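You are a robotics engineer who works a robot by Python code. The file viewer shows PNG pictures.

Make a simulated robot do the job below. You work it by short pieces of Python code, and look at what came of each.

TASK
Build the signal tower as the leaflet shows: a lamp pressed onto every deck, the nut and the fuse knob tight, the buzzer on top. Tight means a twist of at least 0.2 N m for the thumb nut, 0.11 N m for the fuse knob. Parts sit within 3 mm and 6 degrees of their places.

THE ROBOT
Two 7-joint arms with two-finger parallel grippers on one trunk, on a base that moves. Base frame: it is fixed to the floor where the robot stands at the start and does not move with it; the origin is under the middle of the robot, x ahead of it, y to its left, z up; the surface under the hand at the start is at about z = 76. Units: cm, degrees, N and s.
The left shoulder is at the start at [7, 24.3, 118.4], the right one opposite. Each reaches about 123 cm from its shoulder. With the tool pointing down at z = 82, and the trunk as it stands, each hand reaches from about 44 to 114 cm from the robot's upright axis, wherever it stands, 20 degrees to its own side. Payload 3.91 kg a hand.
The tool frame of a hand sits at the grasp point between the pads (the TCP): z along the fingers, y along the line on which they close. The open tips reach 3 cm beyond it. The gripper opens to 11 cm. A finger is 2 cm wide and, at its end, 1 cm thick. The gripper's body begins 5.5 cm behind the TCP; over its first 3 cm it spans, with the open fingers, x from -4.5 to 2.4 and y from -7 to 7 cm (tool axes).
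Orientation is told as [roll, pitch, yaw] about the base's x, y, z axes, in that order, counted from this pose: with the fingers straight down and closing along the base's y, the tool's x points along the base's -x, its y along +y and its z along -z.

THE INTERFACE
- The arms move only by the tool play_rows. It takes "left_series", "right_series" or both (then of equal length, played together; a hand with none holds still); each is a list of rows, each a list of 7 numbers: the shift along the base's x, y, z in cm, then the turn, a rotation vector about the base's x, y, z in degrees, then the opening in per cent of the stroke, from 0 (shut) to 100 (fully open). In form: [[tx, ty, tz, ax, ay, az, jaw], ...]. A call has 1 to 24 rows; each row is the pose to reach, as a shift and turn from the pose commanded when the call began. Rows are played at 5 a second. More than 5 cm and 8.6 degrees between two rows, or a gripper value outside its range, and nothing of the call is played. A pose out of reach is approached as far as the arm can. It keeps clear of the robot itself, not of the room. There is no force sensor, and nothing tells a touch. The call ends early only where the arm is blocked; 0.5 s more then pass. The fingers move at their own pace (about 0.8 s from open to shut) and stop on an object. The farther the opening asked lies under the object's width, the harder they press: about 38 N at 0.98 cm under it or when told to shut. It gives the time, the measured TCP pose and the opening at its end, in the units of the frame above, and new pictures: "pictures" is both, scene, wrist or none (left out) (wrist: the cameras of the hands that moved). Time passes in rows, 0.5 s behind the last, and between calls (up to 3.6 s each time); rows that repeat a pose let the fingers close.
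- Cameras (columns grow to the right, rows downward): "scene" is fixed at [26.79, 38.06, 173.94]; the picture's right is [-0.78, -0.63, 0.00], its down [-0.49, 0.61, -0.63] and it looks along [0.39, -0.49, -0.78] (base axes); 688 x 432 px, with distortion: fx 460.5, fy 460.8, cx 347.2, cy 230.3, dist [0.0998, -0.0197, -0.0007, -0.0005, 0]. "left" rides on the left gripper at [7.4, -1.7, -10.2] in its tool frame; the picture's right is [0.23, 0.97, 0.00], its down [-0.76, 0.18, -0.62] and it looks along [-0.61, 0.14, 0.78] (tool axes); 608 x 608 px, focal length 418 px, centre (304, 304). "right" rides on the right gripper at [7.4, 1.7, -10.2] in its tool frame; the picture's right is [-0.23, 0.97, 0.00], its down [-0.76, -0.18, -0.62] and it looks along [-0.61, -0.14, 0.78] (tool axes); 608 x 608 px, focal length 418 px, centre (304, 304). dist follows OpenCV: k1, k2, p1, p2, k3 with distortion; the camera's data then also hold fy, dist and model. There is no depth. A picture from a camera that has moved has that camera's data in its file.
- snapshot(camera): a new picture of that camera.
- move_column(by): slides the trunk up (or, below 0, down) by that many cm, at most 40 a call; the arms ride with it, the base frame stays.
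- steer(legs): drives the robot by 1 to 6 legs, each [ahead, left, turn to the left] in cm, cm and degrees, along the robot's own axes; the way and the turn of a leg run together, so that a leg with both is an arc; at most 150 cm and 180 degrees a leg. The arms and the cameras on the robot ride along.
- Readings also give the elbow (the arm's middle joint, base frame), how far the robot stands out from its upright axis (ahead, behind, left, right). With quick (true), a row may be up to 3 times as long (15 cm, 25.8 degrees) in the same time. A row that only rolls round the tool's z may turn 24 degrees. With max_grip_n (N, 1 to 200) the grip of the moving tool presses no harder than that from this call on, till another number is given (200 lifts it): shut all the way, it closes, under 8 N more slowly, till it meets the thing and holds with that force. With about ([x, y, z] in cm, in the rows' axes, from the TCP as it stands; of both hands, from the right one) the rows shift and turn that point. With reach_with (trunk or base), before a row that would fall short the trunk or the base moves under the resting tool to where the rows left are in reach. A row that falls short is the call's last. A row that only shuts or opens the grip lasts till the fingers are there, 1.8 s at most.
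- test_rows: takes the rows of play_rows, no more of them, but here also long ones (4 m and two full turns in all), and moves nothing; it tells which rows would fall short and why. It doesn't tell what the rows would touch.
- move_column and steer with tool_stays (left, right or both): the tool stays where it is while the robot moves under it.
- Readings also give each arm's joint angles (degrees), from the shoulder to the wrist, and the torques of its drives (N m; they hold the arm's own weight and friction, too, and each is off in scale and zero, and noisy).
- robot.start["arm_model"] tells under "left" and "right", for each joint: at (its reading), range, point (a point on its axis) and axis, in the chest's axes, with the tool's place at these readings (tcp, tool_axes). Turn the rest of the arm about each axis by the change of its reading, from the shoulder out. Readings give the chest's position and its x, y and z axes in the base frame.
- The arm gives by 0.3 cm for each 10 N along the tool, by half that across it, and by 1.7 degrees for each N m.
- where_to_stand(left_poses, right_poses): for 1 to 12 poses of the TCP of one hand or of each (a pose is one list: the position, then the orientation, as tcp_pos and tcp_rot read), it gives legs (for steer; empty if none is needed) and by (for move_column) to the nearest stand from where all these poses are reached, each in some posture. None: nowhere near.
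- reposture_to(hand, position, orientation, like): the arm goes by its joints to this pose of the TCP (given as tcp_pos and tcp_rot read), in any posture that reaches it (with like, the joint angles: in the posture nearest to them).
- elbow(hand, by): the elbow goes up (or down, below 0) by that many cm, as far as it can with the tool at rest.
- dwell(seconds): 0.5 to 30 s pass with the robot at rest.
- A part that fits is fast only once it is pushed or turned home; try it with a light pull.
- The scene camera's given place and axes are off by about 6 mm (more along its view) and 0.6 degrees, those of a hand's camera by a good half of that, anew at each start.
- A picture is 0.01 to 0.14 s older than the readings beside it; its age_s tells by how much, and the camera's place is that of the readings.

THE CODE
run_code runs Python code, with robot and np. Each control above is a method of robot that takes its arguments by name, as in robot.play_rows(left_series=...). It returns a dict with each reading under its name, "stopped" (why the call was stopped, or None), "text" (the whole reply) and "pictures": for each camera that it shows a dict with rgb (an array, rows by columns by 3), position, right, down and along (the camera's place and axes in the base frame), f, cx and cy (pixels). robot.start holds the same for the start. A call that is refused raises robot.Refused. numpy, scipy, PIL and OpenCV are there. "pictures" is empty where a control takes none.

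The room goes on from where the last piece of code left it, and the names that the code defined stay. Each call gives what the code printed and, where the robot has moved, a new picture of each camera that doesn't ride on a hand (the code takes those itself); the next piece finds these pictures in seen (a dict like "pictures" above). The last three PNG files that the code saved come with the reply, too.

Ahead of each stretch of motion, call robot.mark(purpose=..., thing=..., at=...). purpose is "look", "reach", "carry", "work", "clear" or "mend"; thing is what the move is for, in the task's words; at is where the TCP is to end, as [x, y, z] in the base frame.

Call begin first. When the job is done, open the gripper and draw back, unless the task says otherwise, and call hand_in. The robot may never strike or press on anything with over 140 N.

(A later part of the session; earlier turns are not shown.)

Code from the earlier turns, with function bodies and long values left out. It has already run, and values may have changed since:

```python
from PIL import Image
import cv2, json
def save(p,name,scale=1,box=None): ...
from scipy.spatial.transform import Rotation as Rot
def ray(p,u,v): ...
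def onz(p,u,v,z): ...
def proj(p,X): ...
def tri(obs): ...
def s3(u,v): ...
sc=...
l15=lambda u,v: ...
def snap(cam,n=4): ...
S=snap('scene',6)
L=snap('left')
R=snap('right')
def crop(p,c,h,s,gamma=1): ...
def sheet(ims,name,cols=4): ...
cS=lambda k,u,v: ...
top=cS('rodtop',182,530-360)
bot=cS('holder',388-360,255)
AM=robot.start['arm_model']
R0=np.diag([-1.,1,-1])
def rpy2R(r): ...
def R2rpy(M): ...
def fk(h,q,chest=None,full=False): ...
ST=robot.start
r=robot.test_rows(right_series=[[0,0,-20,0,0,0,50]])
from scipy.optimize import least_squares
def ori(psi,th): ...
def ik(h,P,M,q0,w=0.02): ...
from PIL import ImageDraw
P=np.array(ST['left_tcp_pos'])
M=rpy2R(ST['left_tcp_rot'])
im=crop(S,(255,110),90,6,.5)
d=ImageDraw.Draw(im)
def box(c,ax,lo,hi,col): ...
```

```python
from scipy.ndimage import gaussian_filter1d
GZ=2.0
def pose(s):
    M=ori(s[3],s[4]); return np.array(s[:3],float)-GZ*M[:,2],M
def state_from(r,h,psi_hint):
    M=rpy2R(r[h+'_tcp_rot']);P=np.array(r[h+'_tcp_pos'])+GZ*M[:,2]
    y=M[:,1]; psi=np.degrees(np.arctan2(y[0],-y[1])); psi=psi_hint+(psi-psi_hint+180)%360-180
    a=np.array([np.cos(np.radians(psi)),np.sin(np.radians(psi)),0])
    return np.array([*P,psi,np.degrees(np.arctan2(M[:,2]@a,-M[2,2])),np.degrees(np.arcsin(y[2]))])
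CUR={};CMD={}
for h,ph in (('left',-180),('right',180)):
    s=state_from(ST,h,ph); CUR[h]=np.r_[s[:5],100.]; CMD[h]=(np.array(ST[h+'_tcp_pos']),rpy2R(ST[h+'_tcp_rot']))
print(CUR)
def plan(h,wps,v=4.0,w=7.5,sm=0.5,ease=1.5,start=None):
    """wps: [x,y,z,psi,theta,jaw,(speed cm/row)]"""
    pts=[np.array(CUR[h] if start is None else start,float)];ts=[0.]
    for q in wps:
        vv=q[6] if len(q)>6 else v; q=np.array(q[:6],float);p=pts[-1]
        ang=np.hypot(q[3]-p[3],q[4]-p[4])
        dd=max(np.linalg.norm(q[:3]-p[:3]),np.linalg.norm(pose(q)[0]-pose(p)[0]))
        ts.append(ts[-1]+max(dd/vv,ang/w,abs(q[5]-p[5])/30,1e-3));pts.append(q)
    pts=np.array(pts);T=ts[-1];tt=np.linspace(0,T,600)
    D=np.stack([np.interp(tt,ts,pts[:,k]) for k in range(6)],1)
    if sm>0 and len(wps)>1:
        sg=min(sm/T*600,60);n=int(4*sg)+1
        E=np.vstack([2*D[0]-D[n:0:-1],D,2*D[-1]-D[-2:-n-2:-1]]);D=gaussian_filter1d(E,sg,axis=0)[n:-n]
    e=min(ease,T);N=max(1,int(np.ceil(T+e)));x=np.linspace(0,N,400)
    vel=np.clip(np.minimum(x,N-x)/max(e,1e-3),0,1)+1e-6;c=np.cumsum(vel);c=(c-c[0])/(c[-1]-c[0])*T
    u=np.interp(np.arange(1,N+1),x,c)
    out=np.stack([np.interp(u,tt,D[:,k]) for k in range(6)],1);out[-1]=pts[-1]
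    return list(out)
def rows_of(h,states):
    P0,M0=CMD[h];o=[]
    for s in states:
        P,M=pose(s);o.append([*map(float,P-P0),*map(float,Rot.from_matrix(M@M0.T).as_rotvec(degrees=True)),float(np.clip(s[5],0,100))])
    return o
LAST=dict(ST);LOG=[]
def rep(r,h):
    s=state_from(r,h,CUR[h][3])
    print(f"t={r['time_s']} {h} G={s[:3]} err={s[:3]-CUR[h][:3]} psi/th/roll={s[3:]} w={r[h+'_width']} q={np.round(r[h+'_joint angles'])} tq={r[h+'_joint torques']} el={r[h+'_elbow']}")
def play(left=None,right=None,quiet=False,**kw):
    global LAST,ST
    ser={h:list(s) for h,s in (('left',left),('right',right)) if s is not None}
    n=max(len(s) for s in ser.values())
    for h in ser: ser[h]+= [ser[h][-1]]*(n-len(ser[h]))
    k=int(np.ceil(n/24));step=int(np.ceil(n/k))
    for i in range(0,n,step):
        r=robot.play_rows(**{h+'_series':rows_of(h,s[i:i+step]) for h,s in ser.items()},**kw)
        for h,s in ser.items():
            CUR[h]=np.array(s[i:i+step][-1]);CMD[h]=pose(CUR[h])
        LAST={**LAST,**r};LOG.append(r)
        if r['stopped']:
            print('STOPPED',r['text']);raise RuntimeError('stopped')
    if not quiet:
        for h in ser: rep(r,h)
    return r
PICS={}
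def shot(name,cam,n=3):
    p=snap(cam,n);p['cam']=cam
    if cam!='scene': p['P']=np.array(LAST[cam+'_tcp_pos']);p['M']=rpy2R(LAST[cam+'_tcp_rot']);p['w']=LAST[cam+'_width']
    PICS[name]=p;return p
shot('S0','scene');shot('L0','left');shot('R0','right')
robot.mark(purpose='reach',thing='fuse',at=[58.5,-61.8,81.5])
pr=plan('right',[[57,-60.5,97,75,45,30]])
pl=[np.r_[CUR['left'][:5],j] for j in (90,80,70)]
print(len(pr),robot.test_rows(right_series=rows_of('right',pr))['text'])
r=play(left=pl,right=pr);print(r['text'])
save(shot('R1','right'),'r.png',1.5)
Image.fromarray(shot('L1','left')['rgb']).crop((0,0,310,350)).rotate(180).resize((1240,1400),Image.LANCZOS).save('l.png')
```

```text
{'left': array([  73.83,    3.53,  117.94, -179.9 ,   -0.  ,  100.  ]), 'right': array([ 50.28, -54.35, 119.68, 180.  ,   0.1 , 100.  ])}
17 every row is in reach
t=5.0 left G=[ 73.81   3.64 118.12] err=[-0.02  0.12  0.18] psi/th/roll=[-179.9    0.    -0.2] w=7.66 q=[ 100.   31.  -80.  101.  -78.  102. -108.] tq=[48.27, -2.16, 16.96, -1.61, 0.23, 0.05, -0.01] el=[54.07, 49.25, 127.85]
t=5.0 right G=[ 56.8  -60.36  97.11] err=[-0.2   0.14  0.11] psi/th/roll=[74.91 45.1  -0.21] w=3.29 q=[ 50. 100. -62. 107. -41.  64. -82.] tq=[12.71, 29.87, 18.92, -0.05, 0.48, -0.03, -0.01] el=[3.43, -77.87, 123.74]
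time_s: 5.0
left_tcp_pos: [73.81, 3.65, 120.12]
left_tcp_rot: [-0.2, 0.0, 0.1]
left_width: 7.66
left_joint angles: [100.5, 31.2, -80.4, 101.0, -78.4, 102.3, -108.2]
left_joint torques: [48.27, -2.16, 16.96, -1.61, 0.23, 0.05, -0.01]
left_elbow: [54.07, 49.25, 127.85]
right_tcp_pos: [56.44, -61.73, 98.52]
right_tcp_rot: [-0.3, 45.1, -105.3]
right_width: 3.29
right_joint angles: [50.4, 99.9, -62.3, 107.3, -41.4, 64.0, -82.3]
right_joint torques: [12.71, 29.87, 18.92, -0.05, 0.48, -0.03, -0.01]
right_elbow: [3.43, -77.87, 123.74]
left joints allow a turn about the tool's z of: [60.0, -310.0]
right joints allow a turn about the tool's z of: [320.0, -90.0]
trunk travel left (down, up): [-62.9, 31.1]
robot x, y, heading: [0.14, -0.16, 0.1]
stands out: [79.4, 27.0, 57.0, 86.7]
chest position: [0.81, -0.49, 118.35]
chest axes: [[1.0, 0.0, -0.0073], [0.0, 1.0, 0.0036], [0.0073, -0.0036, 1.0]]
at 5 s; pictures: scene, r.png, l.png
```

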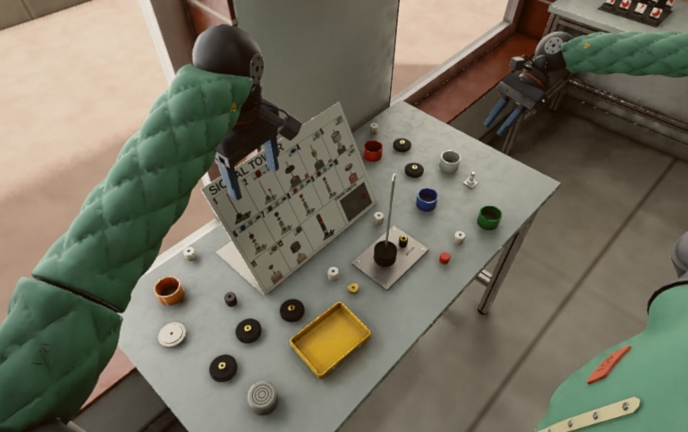

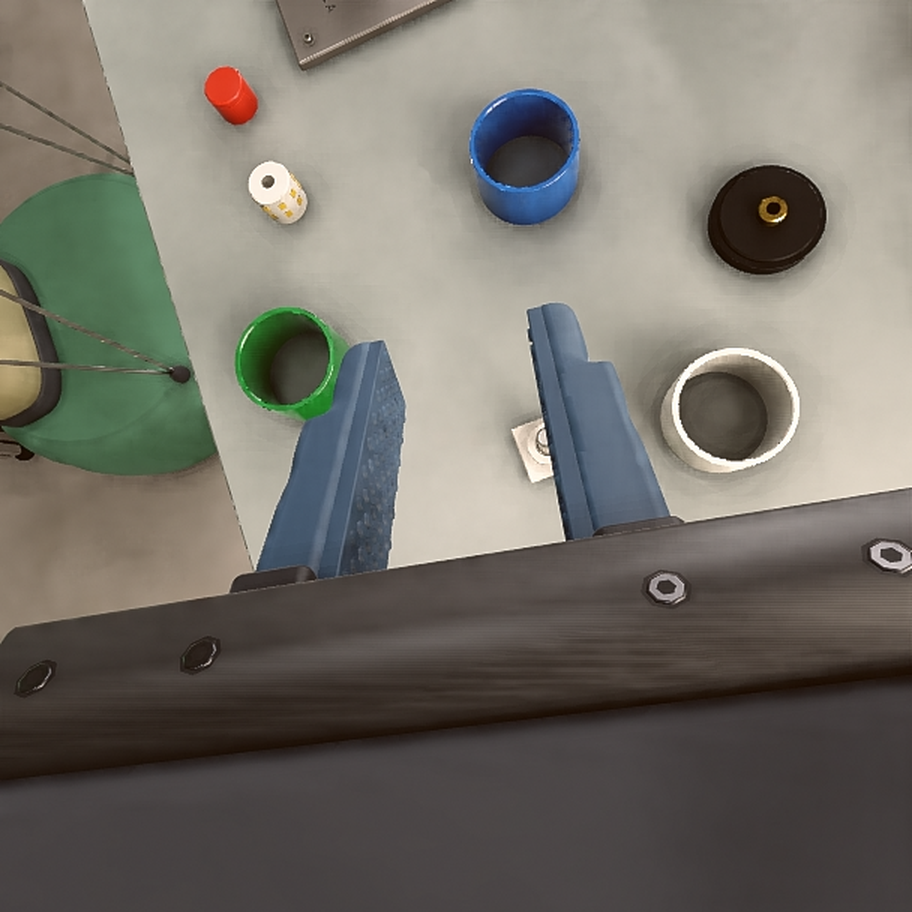

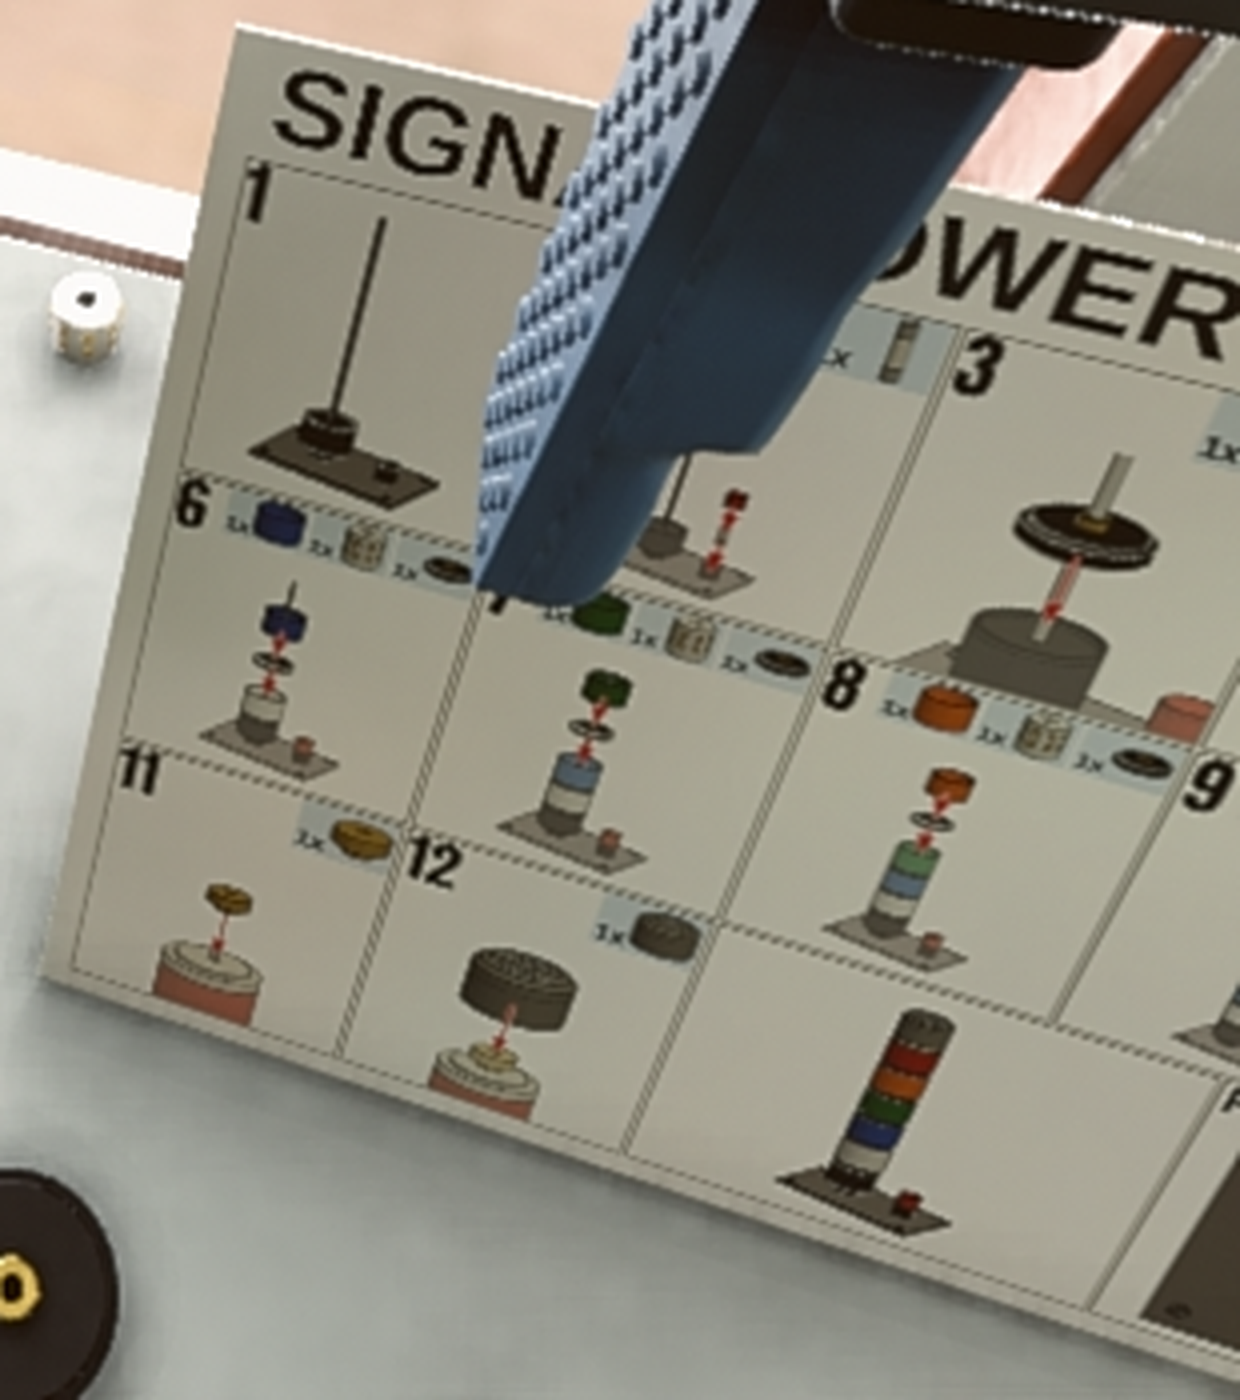

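```python
from scipy.ndimage import map_coordinates, gaussian_filter
CAL={c:np.zeros(6) for c in ('left','right','scene')}
def cal(p,d=None):
    d=CAL[p['cam']] if d is None else d
    Rc=np.stack([p['right'],p['down'],p['along']],1);U,_,Vt=np.linalg.svd(Rc);Rc=U@Vt
    R2=Rc@Rot.from_rotvec(np.radians(d[3:6])).as_matrix()
    q=dict(p);q['position']=p['position']+Rc@d[:3];q['right'],q['down'],q['along']=R2.T
    return q
def rays(p,uv):
    uv=np.atleast_2d(np.array(uv,float))
    if 'dist' in p:
        K=np.array([[p['f'],0,p['cx']],[0,p['fy'],p['cy']],[0,0,1]]);xy=cv2.undistortPoints(uv[:,None,:],K,np.array(p['dist']))[:,0]
    else: xy=(uv-[p['cx'],p['cy']])/p['f']
    return xy[:,:1]*p['right']+xy[:,1:]*p['down']+p['along']
def onzs(p,uv,z):
    d=rays(p,uv);return p['position']+d*((z-p['position'][2])/d[:,2:])
def circ(C,r,a): return np.stack([C[0]+r*np.cos(a),C[1]+r*np.sin(a),np.full(len(a),C[2])],1)
def edges(p,C,r,sr=3,sign=0,arcs=None,n=90,thr=3):
    a=np.radians(np.linspace(0,360,n,endpoint=False)) if arcs is None else np.radians(np.concatenate([np.arange(x,y,360/n) for x,y in arcs]))
    uv=proj(p,circ(C,r,a));t=proj(p,circ(C,r,a+.01))-uv;nn=np.stack([t[:,1],-t[:,0]],1);nn/=np.linalg.norm(nn,axis=1)[:,None]
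    nn*=np.sign(((proj(p,circ(C,r*1.05,a))-uv)*nn).sum(1))[:,None]
    if 'sm' not in p or p['sm'] is None: p['sm']=gaussian_filter(p['rgb'].astype(float),(.7,.7,0))
    s=np.arange(-sr-.5,sr+.51,.25);X=uv[:,None,:]+s[None,:,None]*nn[:,None,:]
    I=np.stack([map_coordinates(p['sm'][...,c],[X[...,1],X[...,0]],order=3,prefilter=False,mode='nearest') for c in range(3)],-1)
    G=I[:,4:]-I[:,:-4];g=np.linalg.norm(G,axis=2)/1.73 if sign==0 else sign*G.mean(2);s2=s[2:-2];o=[]
    for i in range(len(a)):
        k=g[i].argmax()
        if 0<k<len(s2)-1 and g[i,k]>thr:
            dn=g[i,k-1]-2*g[i,k]+g[i,k+1];o.append(uv[i]+nn[i]*(s2[k]+(.25*.5*(g[i,k-1]-g[i,k+1])/dn if dn<0 else 0)))
    return np.array(o)
VIS=[]
def fitc(p0,C,r,sr=4,sign=0,arcs=None,fixr=False,show=True,thr=3):
    """fit a level circle at height C[2]; returns centre, radius, centre pixel"""
    p=cal(p0);C=np.array(C,float);px=np.linalg.norm(C-p['position'])/p['f']
    for s in (sr,min(sr,2.5),min(sr,1.75)):
        E=edges(p,C,r,s,sign,arcs,thr=thr)
        if len(E)<6: print('few edges');break
        W=onzs(p,E,C[2])[:,:2];r0=r
        f=lambda x:(np.linalg.norm(W-x[:2],axis=1)-(r0 if fixr else x[2]))/px
        so=least_squares(f,[C[0],C[1],r],loss='cauchy',f_scale=.5);C[:2]=so.x[:2];r=r0 if fixr else so.x[2]
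    c=proj(p,C)[0]
    if show:
        hh=int(max(14,r/px*1.5));k=330/(2*hh);im=crop(p,c,hh,k,.75);d=ImageDraw.Draw(im);o=np.round(c)-hh-.5
        for e in proj(p,circ(C,r,np.linspace(0,6.283,48))): x,y=(e-o)*k;d.ellipse([x-1,y-1,x+1,y+1],fill='cyan')
        for e in E: x,y=(e-o)*k;d.point([x,y],fill='red')
        VIS.append(im)
    return C,r,c
def showvis(name='v.png',cols=4):
    sheet(VIS,name,min(cols,len(VIS)));VIS.clear()
def fitpx(pn,uv,z,r,**k):
    p=PICS[pn];return fitc(p,onz(cal(p),*uv,z),r,**k)
OBS={}
def addobs(nm,pn,uv,z,r,**k):
    C,r,c=fitpx(pn,uv,z,r,**k);OBS[(nm,pn)]=c;print(nm,pn,C,round(r,3),c)
addobs('lampD','R0',l15(663,38),79,.37,sr=2,sign=1);addobs('lampD','R1',l15(268,181),79,.37,sr=2,sign=1);addobs('lampD','S0',cS('lampD',190,178),79,.37,sr=1.5,sign=1)
addobs('deck4','R0',l15(514,359),77.8,.75,sr=2,sign=-1);addobs('deck4','R1',l15(773,208),77.8,.35,sr=2,sign=1)
addobs('blue','R0',l15(598,247),80,2.9,sr=3);addobs('blue','R1',l15(525,141),80,2.9,sr=3)
addobs('clear','R0',l15(412,321),80,2.9,sr=3,sign=-1);addobs('clear','R1',l15(737,405),80,2.9,sr=3,sign=-1)
addobs('green','R1',l15(287,356),80,2.9,sr=3);addobs('green','R0',l15(510,36),80,2.9,sr=3)
addobs('holder','R0',l15(807,160),79.5,.5,sr=2,sign=1)
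showvis()
sheet([crop(PICS['R0'],l15(245,400),36,6,.7),crop(PICS['R0'],l15(705,310),36,6,.7),crop(PICS['R1'],l15(385,375),36,6,.7),crop(PICS['R1'],l15(540,340),36,6,.7)],'a.png',2)
```

```text
lampD R0 [ 50.36 -39.44  79.  ] 0.38 [441.64  25.24]
lampD R1 [ 50.61 -39.7   79.  ] 0.38 [178.24 120.64]
lampD S0 [ 50.72 -38.83  79.  ] 0.381 [459.76 234.3 ]
deck4 R0 [ 74.04 -54.17  77.8 ] 0.704 [342.07 239.19]
deck4 R1 [ 74.17 -54.11  77.8 ] 0.337 [515.19 138.45]
blue R0 [ 64.15 -45.3   80.  ] 2.688 [399.29 166.46]
blue R1 [ 64.13 -45.49  80.  ] 2.835 [348.52  93.03]
clear R0 [ 66.96 -62.58  80.  ] 2.897 [273.17 214.98]
clear R1 [ 67.09 -62.65  80.  ] 2.852 [489.39 270.8 ]
green R1 [ 47.75 -50.18  80.  ] 2.854 [188.89 238.59]
green R0 [ 47.47 -50.    80.  ] 2.875 [339.08  21.41]
holder R0 [ 60.91 -28.92  79.5 ] 0.547 [537.29 106.61]
at 5 s; pictures: v.png, a.png
```

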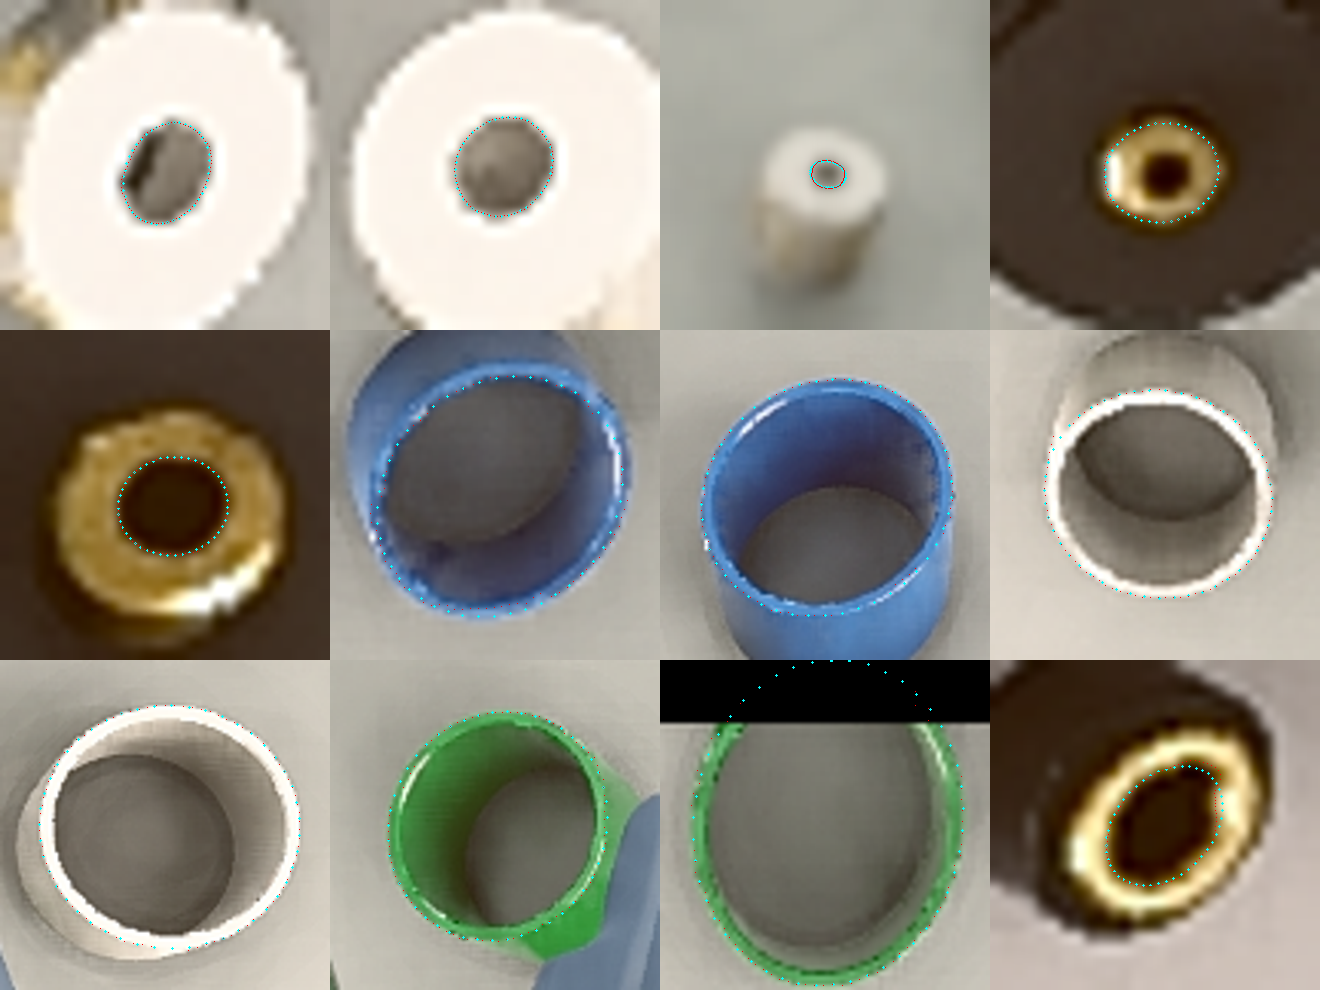

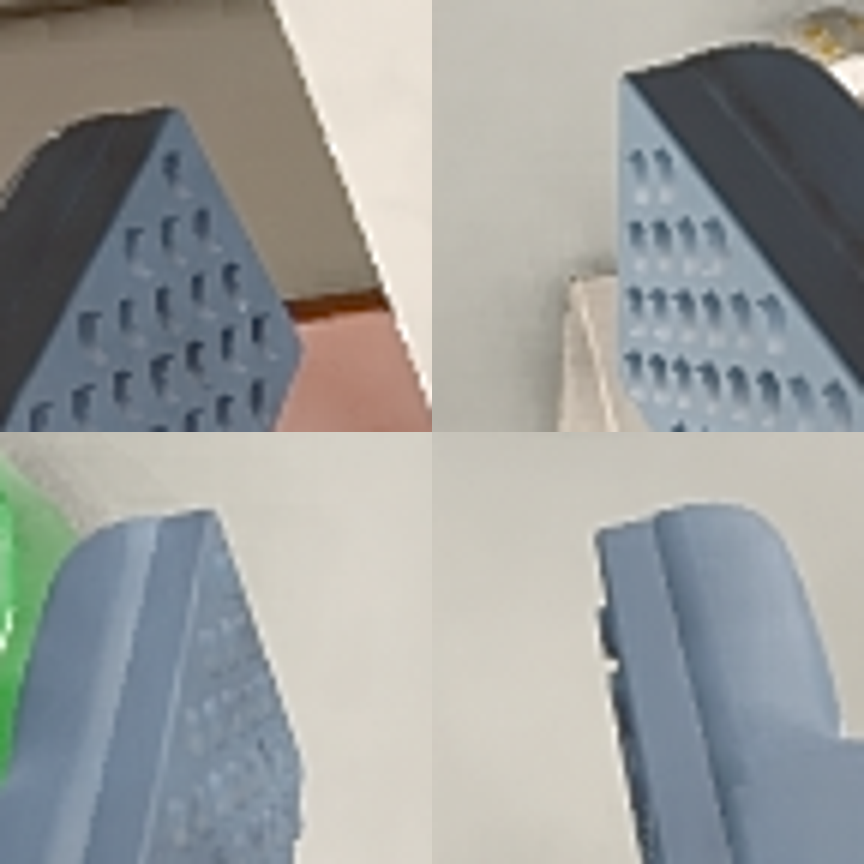

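```python
addobs('deck4','R0',(342.2,239.4),77.8,.35,sr=1.5,sign=1)
addobs('deck5','R0',l15(464,444),77.8,.35,sr=1.5,sign=1)
addobs('lampE','R0',l15(483,521),79,.38,sr=1.5,sign=1)
addobs('blue','R0',(399.3,166.5),80,2.9,sr=1.2,arcs=[(-100,110)])
addobs('red','R0',l15(555,471),80,2.9,sr=2.5)
for k,uv in dict(deck1=(460,42),deck2=(574,141),deck3=(697,141)).items(): addobs(k,'L0',l15(*uv),77.8,.35,sr=1.5,sign=1)
addobs('cap','L0',l15(641,315),77.3,.35,sr=1.5,sign=1);addobs('lampA','L0',l15(432,413),79,.38,sr=1.5,sign=1);addobs('dark','L0',l15(507,248),79,.38,sr=1.5,sign=1)
addobs('orange','L0',l15(545,393),80,2.9,sr=2.5)
showvis('v.png',6)
for k,z in dict(deck1=77.8,deck2=77.8,deck3=77.8,deck4=77.8,deck5=77.8,cap=77.3,lampA=79,lampB=79,lampC=79,lampE=79,dark=79,nut=77.5).items():
    uv=np.array(s3(*sc[k]));g=gaussian_filter(PICS['S0']['rgb'].astype(float).mean(2),.6);u,v=np.round(uv).astype(int)
    w=g[v-2:v+3,u-2:u+3];j,i=np.unravel_index(w.argmin(),w.shape);u+=i-2;v+=j-2
    if k.startswith('deck'):
        w=np.clip(g[v-5:v+6,u-5:u+6]-80,0,60);u0,v0=np.round(uv).astype(int);w=np.clip(g[v0-6:v0+7,u0-6:u0+7]-70,0,40);yy,xx=np.mgrid[-6:7,-6:7];uv=np.array([u0+(w*xx).sum()/w.sum(),v0+(w*yy).sum()/w.sum()])
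    else: uv=np.array([u+.5*(g[v,u-1]-g[v,u+1])/(g[v,u-1]-2*g[v,u]+g[v,u+1]),v+.5*(g[v-1,u]-g[v+1,u])/(g[v-1,u]-2*g[v,u]+g[v+1,u])])
    OBS[(k,'S0')]=uv;print(k,uv,np.array(s3(*sc[k])))
for k in ('blue','green','clear','red','orange'): addobs(k,'S0',s3(*sc[k]),80,2.8,sr=2)
showvis('b.png',5)
sheet([crop(PICS['L0'],(136,218),36,6,.7),crop(PICS['L0'],(445,275),36,6,.7),crop(PICS['L1'],(186,230),36,6,.7),crop(PICS['L1'],(395,265),36,6,.7)],'a.png',2)
```

```text
deck4 R0 [ 74.07 -54.15  77.8 ] 0.296 [342.26 239.36]
deck5 R0 [ 83.2  -61.19  77.8 ] 0.275 [309.22 296.04]
lampE R0 [ 93.83 -61.37  79.  ] 0.344 [321.58 347.13]
blue R0 [ 63.88 -45.24  80.  ] 2.864 [399.6  164.33]
red R0 [ 87.62 -52.22  80.  ] 2.547 [369.33 315.36]
deck1 L0 [71.18  3.01 77.8 ] 0.303 [306.43  28.  ]
deck2 L0 [75.33 12.9  77.8 ] 0.296 [382.02  93.73]
deck3 L0 [73.13 22.16 77.8 ] 0.297 [465.11  93.64]
cap L0 [87.74 23.96 77.3 ] 0.274 [426.76 209.69]
lampA L0 [101.73   7.43  79.  ] 0.288 [287.44 275.78]
dark L0 [84.04 10.02 79.  ] 0.355 [337.31 165.08]
orange L0 [96.6  17.45 80.  ] 2.525 [363.37 264.19]
deck1 [289.37 307.74] [291.33 307.33]
deck2 [247.14 327.6 ] [247.67 327.67]
deck3 [221.4  365.01] [221.67 365.  ]
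deck4 [414.35 163.62] [414.33 167.  ]
deck5 [402.25 138.52] [402. 142.]
cap [171.11 332.98] [171.33 333.  ]
lampA [188.15 250.54] [189.   251.33]
lampB [332.7  270.68] [333.   270.67]
lampC [378.36 214.93] [378.33 215.33]
lampE [374.92 119.01] [374.   125.33]
dark [229.17 296.  ] [230.   296.33]
nut [352.83 287.11] [353.   286.67]
blue S0 [ 64.6  -44.88  80.  ] 2.45 [427.56 194.27]
green S0 [ 47.88 -49.72  80.  ] 2.519 [490.78 212.28]
clear S0 [ 67.64 -62.17  80.  ] 2.402 [450.54 156.34]
red S0 [ 88.67 -51.64  80.  ] 2.564 [372.71 145.64]
orange S0 [96.65 18.8  80.  ] 2.499 [166.52 285.96]
at 5 s; pictures: v.png, b.png, a.png
```

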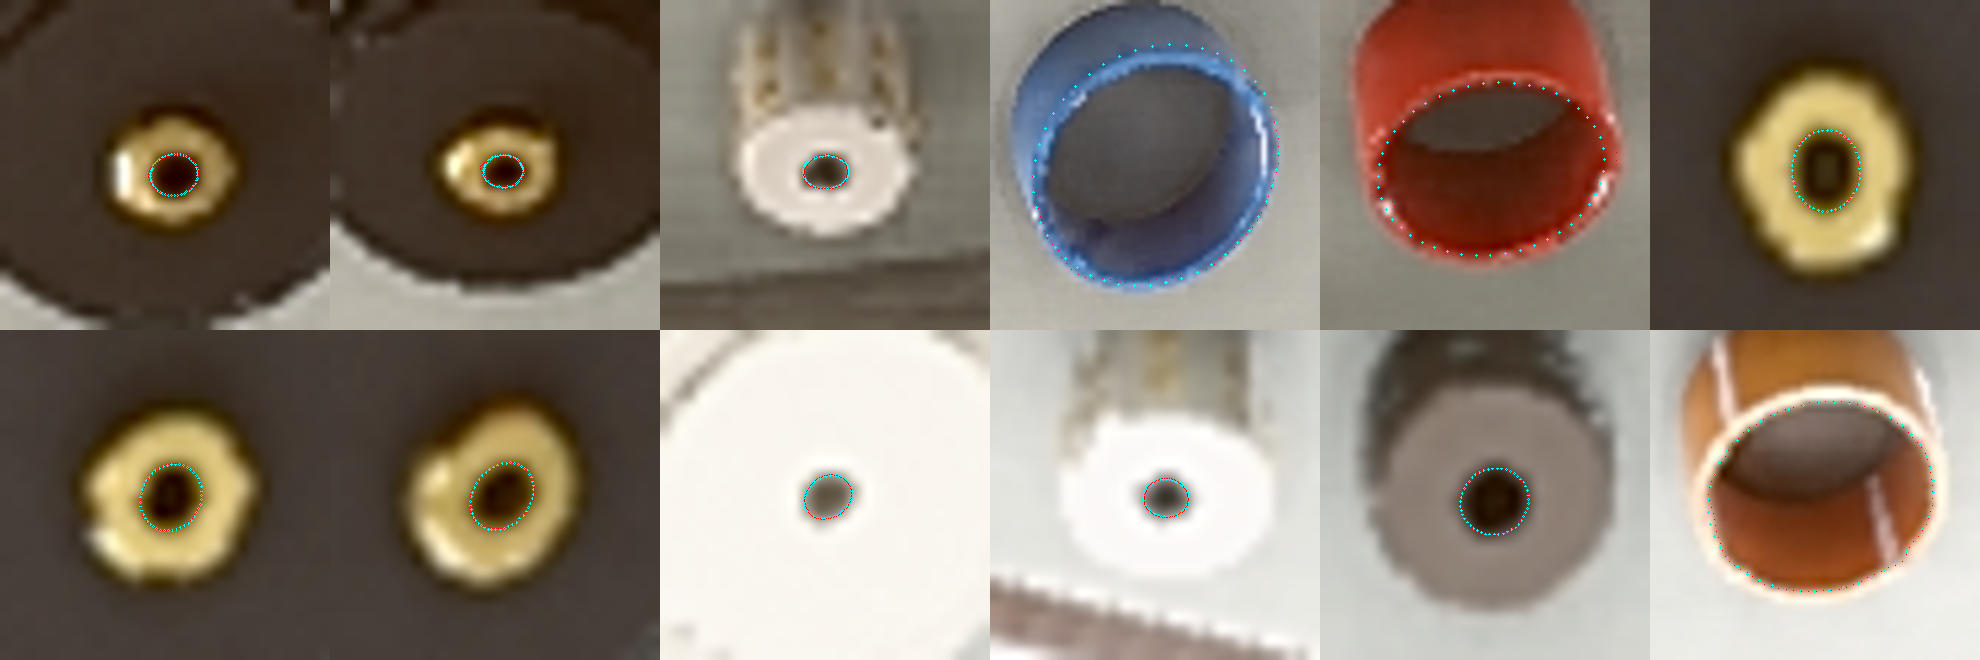

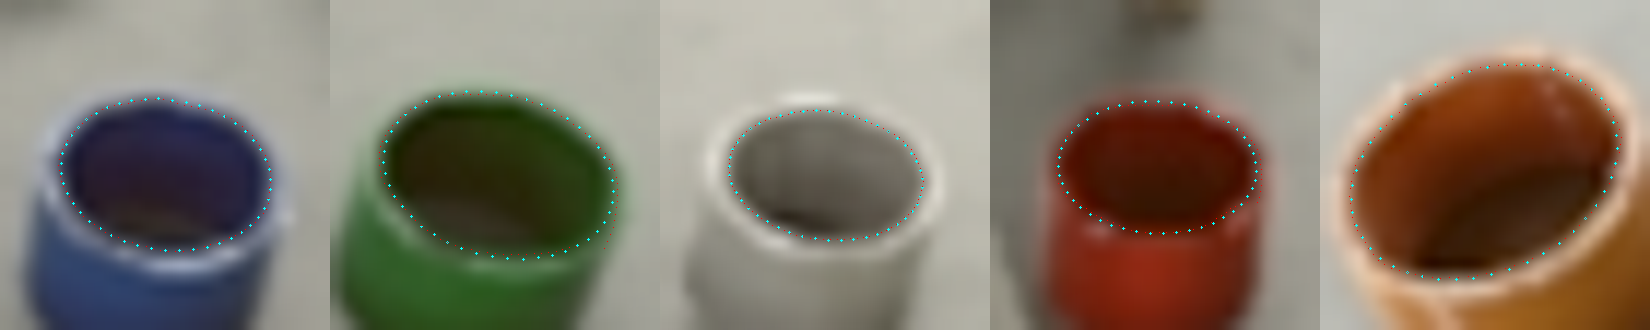

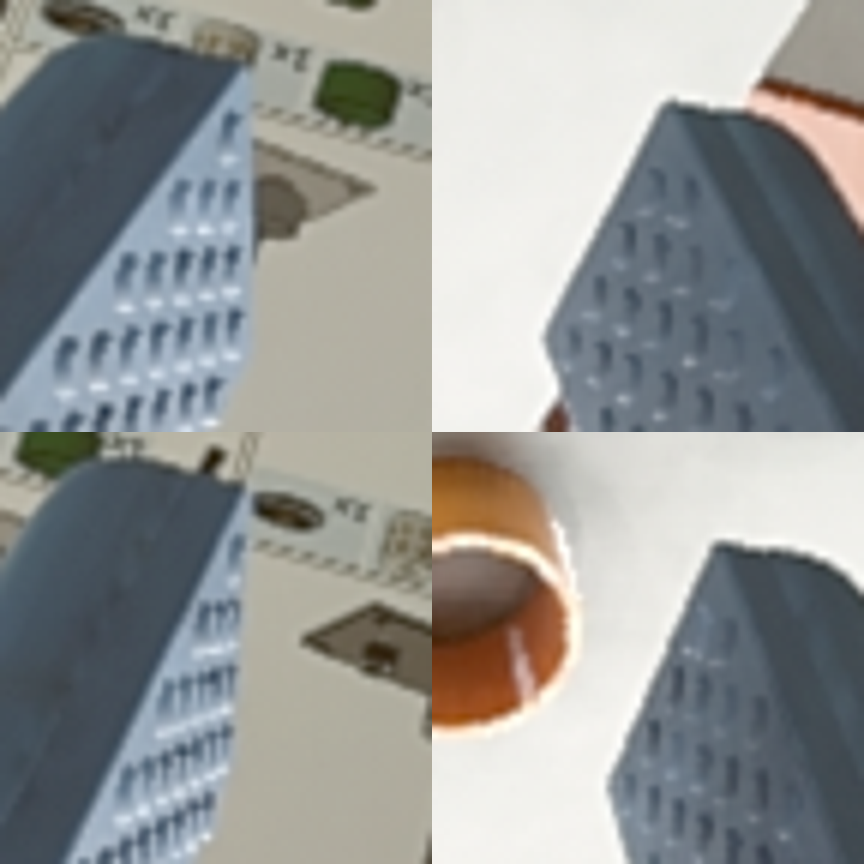

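```python
OBS[('deck4','S0')]=np.array([414.3,167.0]);OBS[('deck5','S0')]=np.array([402.,142.]);OBS[('lampE','S0')]=np.array([374.,125.1]);OBS[('deck1','S0')]=np.array([291.1,307.4]);OBS[('deck2','S0')]=np.array([247.5,327.7])
OBS[('blue','R0')]=np.array([399.3,166.0]);OBS[('holder','S0')]=np.array(cS('holder',186,183))
cp=lambda c,x,y,h=36,s=6:np.array([c[0]-h+x/s-.5,c[1]-h+y/s-.5])
FING=[('R0',1,-1,(155.8,247.0)),('R0',-1,-1,(176.8,287.8)),('R0',1,1,(465.2,182.0)),('R0',-1,1,(464.5,233.7)),('R1',1,-1,(255,226.5)),('R1',-1,-1,(270.2,270.2)),('R1',1,1,(350.8,206.3)),
('L0',1,-1,cp((136,218),250,66)),('L0',-1,-1,cp((136,218),250,380)),('L0',1,1,cp((445,275),238,100)),('L0',-1,1,cp((445,275),112,340)),('L1',1,-1,cp((186,230),246,54)),('L1',1,1,cp((395,265),285,110)),('L1',-1,1,cp((395,265),174,360))]
def grp(n):
    if n[:4] in('lamp','dark'): return 'lamp'
    if n[:4]=='deck': return 'deck'
    if n in('blue','green','clear','red','orange'): return 'lens'
    return None
LM={};DP={}
def ba(verbose=True,sp=.04,sa=.06):
    names=[n for n in sorted({k[0] for k in OBS}) if sum(k[0]==n for k in OBS)>1 or grp(n)];cams=['left','right','scene'];gs=['lamp','deck','lens']
    pics=sorted({k[1] for k in OBS if PICS[k[1]]['cam']!='scene'})
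    X0=[]
    for n in names:
        ob=[(cal(PICS[k[1]]),*OBS[k]) for k in OBS if k[0]==n]
        X0.append(LM[n] if n in LM else tri(ob)[0] if len(ob)>1 else onz(*ob[0],78.5))
    x0=np.r_[np.concatenate([CAL[c] for c in cams]),[79,77.8,80],[1,3,0],np.zeros(6*len(pics)),np.ravel(X0)];o=24+6*len(pics)
    def f(x,det=False):
        C={c:x[6*i:6*i+6] for i,c in enumerate(cams)};X=dict(zip(names,x[o:].reshape(-1,3)));dp=dict(zip(pics,x[24:o].reshape(-1,6)));res=[];D={}
        Q={pn:cal(PICS[pn],C[PICS[pn]['cam']]+dp.get(pn,0)) for pn in {k[1] for k in OBS}}
        for (n,pn),uv in OBS.items():
            if n in X: e=proj(Q[pn],X[n])[0]-uv;res+=list(e/.4);D[(n,pn)]=e
        for pn,sx,sy,uv in FING:
            p=PICS[pn];e=proj(cal(p,C[p['cam']]),p['P']+p['M']@np.array([sx*x[21],sy*(p['w']/2+x[23]),x[22]]))[0]-uv;res+=list(e/1.);D[(pn,sx,sy)]=e
        for c in cams: res+=list(C[c]/(np.array([.4,.4,.8,.4,.4,.4]) if c=='scene' else np.array([.25,.25,.35,.25,.25,.25])))
        for n in names:
            if grp(n): res.append((X[n][2]-x[18+gs.index(grp(n))])/.03)
        res+=[(x[21]-1)/.1,(x[22]-3)/.08,x[23]/.05];res+=list((x[24:o].reshape(-1,6)/([sp]*3+[sa]*3)).ravel())
        return D if det else np.array(res)
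    s=least_squares(f,x0,loss='soft_l1');x=s.x
    for i,c in enumerate(cams): CAL[c]=x[6*i:6*i+6]
    LM.update(dict(zip(names,x[o:].reshape(-1,3))));DP.update(dict(zip(pics,x[24:o].reshape(-1,6))))
    sd=np.sqrt(np.diag(np.linalg.inv(s.jac.T@s.jac)))
    print('CAL',CAL,'sd',sd[:12],'z',x[18:21],sd[18:21],'finger',x[21:24])
    if verbose:
        print({n:LM[n] for n in names});print({k:v for k,v in f(x,True).items() if np.abs(v).max()>.7});print(DP)
ba()
for pn,uv in (('R0',l15(410,219)),): print(tri([(cal(PICS['R0']),*cp((274,140),213,268)),(cal(PICS['S0']),*cS('fuse',190,182))]))
```

```text
CAL {'left': array([ 0.3 , -0.47, -0.5 , -0.06,  0.25,  0.55]), 'right': array([-0.09,  0.03, -0.16, -0.09,  0.07, -0.15]), 'scene': array([0.13, 0.21, 0.76, 0.08, 0.25, 0.06])} sd [0.1  0.09 0.19 0.21 0.3  0.22 0.05 0.06 0.18 0.12 0.13 0.13] z [78.6  77.84 79.73] [0.2  0.23 0.2 ] finger [0.98 2.98 0.09]
{'blue': array([ 64.14, -45.29,  79.73]), 'cap': array([87.16, 24.61, 77.35]), 'clear': array([ 67.17, -62.69,  79.73]), 'dark': array([83.49, 10.67, 78.6 ]), 'deck1': array([70.41,  3.64, 77.84]), 'deck2': array([74.62, 13.53, 77.84]), 'deck3': array([72.49, 22.87, 77.84]), 'deck4': array([ 74.14, -54.12,  77.84]), 'deck5': array([ 83.32, -61.19,  77.84]), 'green': array([ 47.5 , -50.08,  79.72]), 'holder': array([ 60.96, -28.78,  79.23]), 'lampA': array([101.34,   7.96,  78.59]), 'lampB': array([69.01, -9.89, 78.6 ]), 'lampC': array([ 70.9 , -31.58,  78.6 ]), 'lampD': array([ 50.37, -39.38,  78.6 ]), 'lampE': array([ 94.44, -61.42,  78.6 ]), 'orange': array([96.19, 18.08, 79.73]), 'red': array([ 88.05, -52.18,  79.72])}
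{('R0', 1, -1): array([-1.48,  0.1 ]), ('R0', -1, -1): array([-0.71,  0.9 ]), ('R0', 1, 1): array([-1.32, -0.1 ]), ('R0', -1, 1): array([-1.04, -0.74]), ('R1', 1, -1): array([ 2.24, -0.19]), ('R1', -1, -1): array([2.04, 0.6 ]), ('R1', 1, 1): array([ 2.77, -0.35]), ('L0', 1, -1): array([ 0.38, -1.42]), ('L0', -1, -1): array([ 1.03, -3.65]), ('L0', 1, 1): array([ 1.57, -1.35]), ('L0', -1, 1): array([ 1.34, -0.48]), ('L1', 1, -1): array([-2.7 ,  4.08]), ('L1', 1, 1): array([-1.67,  2.69]), ('L1', -1, 1): array([-1.41,  2.83])}
{'L0': array([ 0.  ,  0.  ,  0.  , -0.01,  0.  ,  0.  ]), 'R0': array([ 0.01, -0.  ,  0.01,  0.  ,  0.02, -0.01]), 'R1': array([-0.  ,  0.01, -0.01, -0.01, -0.01,  0.02])}
(array([ 58.49, -60.28,  79.95]), [array([0.2, 0.7]), array([0.2, 0.2])])
at 5 s; pictures: none, as the robot has not moved
```

```python
for pn in ('R0','R1','L0','L1'):
    p=PICS[pn];print(pn,p['M'].T@(p['position']-p['P']),np.round(p['M'].T@p['right'],4).tolist(),np.round(p['M'].T@p['along'],4).tolist(),p['position'],p['w'])
print(robot.snapshot(camera='right')['text'])
print(robot.start['pictures']['scene']['position'])
sheet([crop(PICS['R0'],(304,400),150,3),crop(PICS['R1'],(304,400),150,3)],'a.png',2)
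for a,b in (('R0','R1'),('L0','L1')):
    for c in ([(444,392),(133,436),(590,371),(24,451)] if a=='R0' else [(161,407),(468,448),(16,386),(576,462)]):
        A=PICS[a]['rgb'][c[1]-14:c[1]+14,c[0]-14:c[0]+14].mean(2).astype(np.float32);B=PICS[b]['rgb'][c[1]-20:c[1]+20,max(c[0]-16,0):c[0]+16].mean(2).astype(np.float32)
        m=cv2.matchTemplate(B,A,cv2.TM_CCOEFF_NORMED);print(a,c,np.unravel_index(m.argmax(),m.shape),m.max())
```

```text
R0 [  7.45   1.7  -10.32] [-0.2273, 0.9739, -0.0004] [-0.6057, -0.141, 0.7831] [ 42.85 -52.65 132.01] 10.99
R1 [  7.51   1.59 -10.27] [-0.2289, 0.9734, -0.0003] [-0.608, -0.1428, 0.7809] [ 57.51 -64.06 111.08] 3.29
L0 [  7.07  -1.79 -10.31] [0.228, 0.9736, 0.003] [-0.6056, 0.1395, 0.7834] [ 66.76   1.68 130.24] 11.01
L1 [  7.24  -1.72 -10.15] [0.2264, 0.974, -0.0001] [-0.6073, 0.1412, 0.7818] [ 66.57   1.95 130.28] 7.66
taken
[ 26.79  38.06 173.94]
R0 (444, 392) (np.int64(1), np.int64(1)) 0.11720378
R0 (133, 436) (np.int64(0), np.int64(1)) 0.095695496
R0 (590, 371) (np.int64(3), np.int64(2)) 0.14857285
R0 (24, 451) (np.int64(6), np.int64(2)) 0.16101462
L0 (161, 407) (np.int64(6), np.int64(2)) 0.9983676
L0 (468, 448) (np.int64(6), np.int64(2)) 0.9981275
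L0 (16, 386) (np.int64(6), np.int64(2)) 0.99811846
L0 (576, 462) (np.int64(6), np.int64(2)) 0.99893653
at 5 s; pictures: a.png
```

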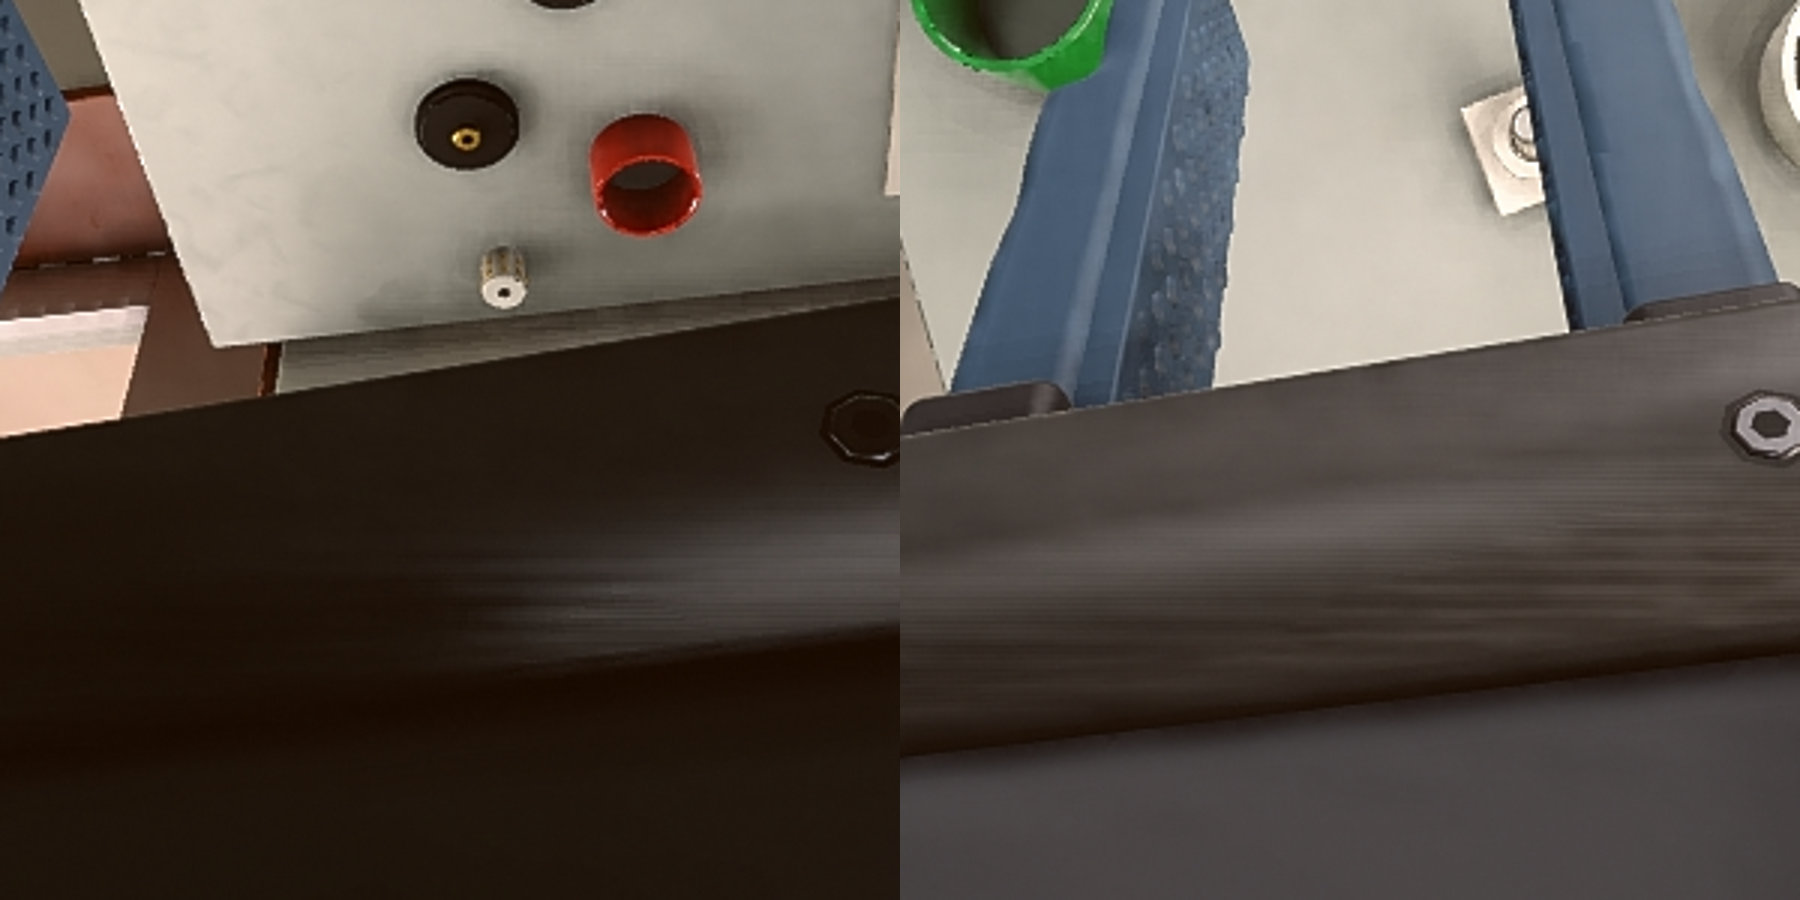

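```python
def mount(h):
    s=1 if h=='right' else -1
    a=np.array([-.6068,-.142*s,.782]);a/=np.linalg.norm(a);r=np.array([-.228*s,.9737,0]);r-=a*(r@a);r/=np.linalg.norm(r)
    return np.array([7.4,1.7*s,-10.2]),np.stack([r,np.cross(a,r),a],1)
def settool(p,P,M):
    t,Rm=mount(p['cam']);p['P']=P;p['M']=M;p['position']=P+M@t;p['right'],p['down'],p['along']=(M@Rm).T
def fuse_pose(p):
    t,Rm=mount(p['cam']);Mc=Rot.from_matrix(np.stack([p['right'],p['down'],p['along']],1)@Rm.T).as_matrix();Pc=p['position']-Mc@t
    p['raw']=(Pc,Mc,p['P'],p['M'])
    settool(p,(Pc+p['P'])/2,Rot.from_matrix([Mc,p['M']]).mean().as_matrix())
for pn in ('R0','R1','L0','L1'): fuse_pose(PICS[pn])
def shot(name,cam,n=3):
    p=snap(cam,n);p['cam']=cam;p['name']=name
    if cam!='scene':
        p['P']=np.array(LAST[cam+'_tcp_pos']);p['M']=rpy2R(LAST[cam+'_tcp_rot']);p['w']=LAST[cam+'_width'];p['cmd']=CMD[cam];p['cur']=CUR[cam].copy();fuse_pose(p)
        Pc,Mc,Pr,Mr=p['raw'];P0,M0=CMD[cam]
        print(name,'cam-cmd',Pc-P0,Rot.from_matrix(Mc@M0.T).as_rotvec(degrees=True),'read-cmd',Pr-P0,Rot.from_matrix(Mr@M0.T).as_rotvec(degrees=True))
    PICS[name]=p;return p
OBS[('fuse','R0')]=cp((274,140),213,268);OBS[('fuse','S0')]=np.array(cS('fuse',190,182))
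ba(sp=.06,sa=.08)
F=LM['fuse'];print(F)
a=np.array([np.cos(np.radians(75)),np.sin(np.radians(75)),0])
robot.mark(purpose='reach',thing='fuse',at=list(pose([*F[:2],80.2,75,45])[0]))
play(right=plan('right',[[*(F[:2]-1.0*a[:2]),84.0,75,45,25]]))
save(shot('R2','right'),'r.png',2)
```

```text
CAL {'left': array([ 0.18, -0.25, -0.35,  0.01,  0.14,  0.45]), 'right': array([-0.15,  0.03, -0.21, -0.09,  0.12, -0.12]), 'scene': array([0.12, 0.12, 0.79, 0.06, 0.24, 0.12])} sd [0.08 0.08 0.11 0.2  0.25 0.16 0.04 0.06 0.12 0.13 0.14 0.13] z [78.6  77.83 79.73] [0.19 0.21 0.18] finger [0.98 2.99 0.07]
{'blue': array([ 64.18, -45.3 ,  79.74]), 'cap': array([87.28, 24.56, 77.33]), 'clear': array([ 67.22, -62.7 ,  79.73]), 'dark': array([83.6 , 10.62, 78.6 ]), 'deck1': array([70.53,  3.59, 77.82]), 'deck2': array([74.73, 13.49, 77.83]), 'deck3': array([72.61, 22.82, 77.83]), 'deck4': array([ 74.21, -54.13,  77.83]), 'deck5': array([ 83.38, -61.21,  77.82]), 'fuse': array([ 58.48, -60.27,  79.96]), 'green': array([ 47.54, -50.1 ,  79.73]), 'holder': array([ 61.01, -28.8 ,  79.24]), 'lampA': array([101.45,   7.92,  78.6 ]), 'lampB': array([69.08, -9.92, 78.6 ]), 'lampC': array([ 70.95, -31.6 ,  78.6 ]), 'lampD': array([ 50.42, -39.4 ,  78.61]), 'lampE': array([ 94.49, -61.44,  78.61]), 'orange': array([96.29, 18.03, 79.73]), 'red': array([ 88.1 , -52.19,  79.73])}
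{('R0', -1, -1): array([0.35, 0.92]), ('R0', -1, 1): array([ 0.07, -0.83]), ('L0', -1, -1): array([ 0.05, -2.27])}
{'L0': array([ 0.01,  0.  , -0.01, -0.01,  0.02,  0.01]), 'R0': array([ 0.01, -0.  ,  0.02,  0.  ,  0.03, -0.01]), 'R1': array([-0.  ,  0.02, -0.02, -0.01, -0.01,  0.03])}
[ 58.48 -60.27  79.96]
t=7.0 right G=[ 57.96 -61.13  84.04] err=[-0.26  0.1   0.04] psi/th/roll=[74.97 45.   -0.07] w=2.75 q=[ 44.  94. -68. 102. -42.  57. -92.] tq=[15.23, 33.77, 18.06, 0.08, 0.5, 0.06, -0.11] el=[7.62, -78.51, 119.71]
R2 cam-cmd [-0.28  0.25  0.1 ] [-0.   -0.04  0.05] read-cmd [-0.26  0.1   0.04] [ 0.02  0.07 -0.03]
at 7 s; pictures: scene, r.png
```

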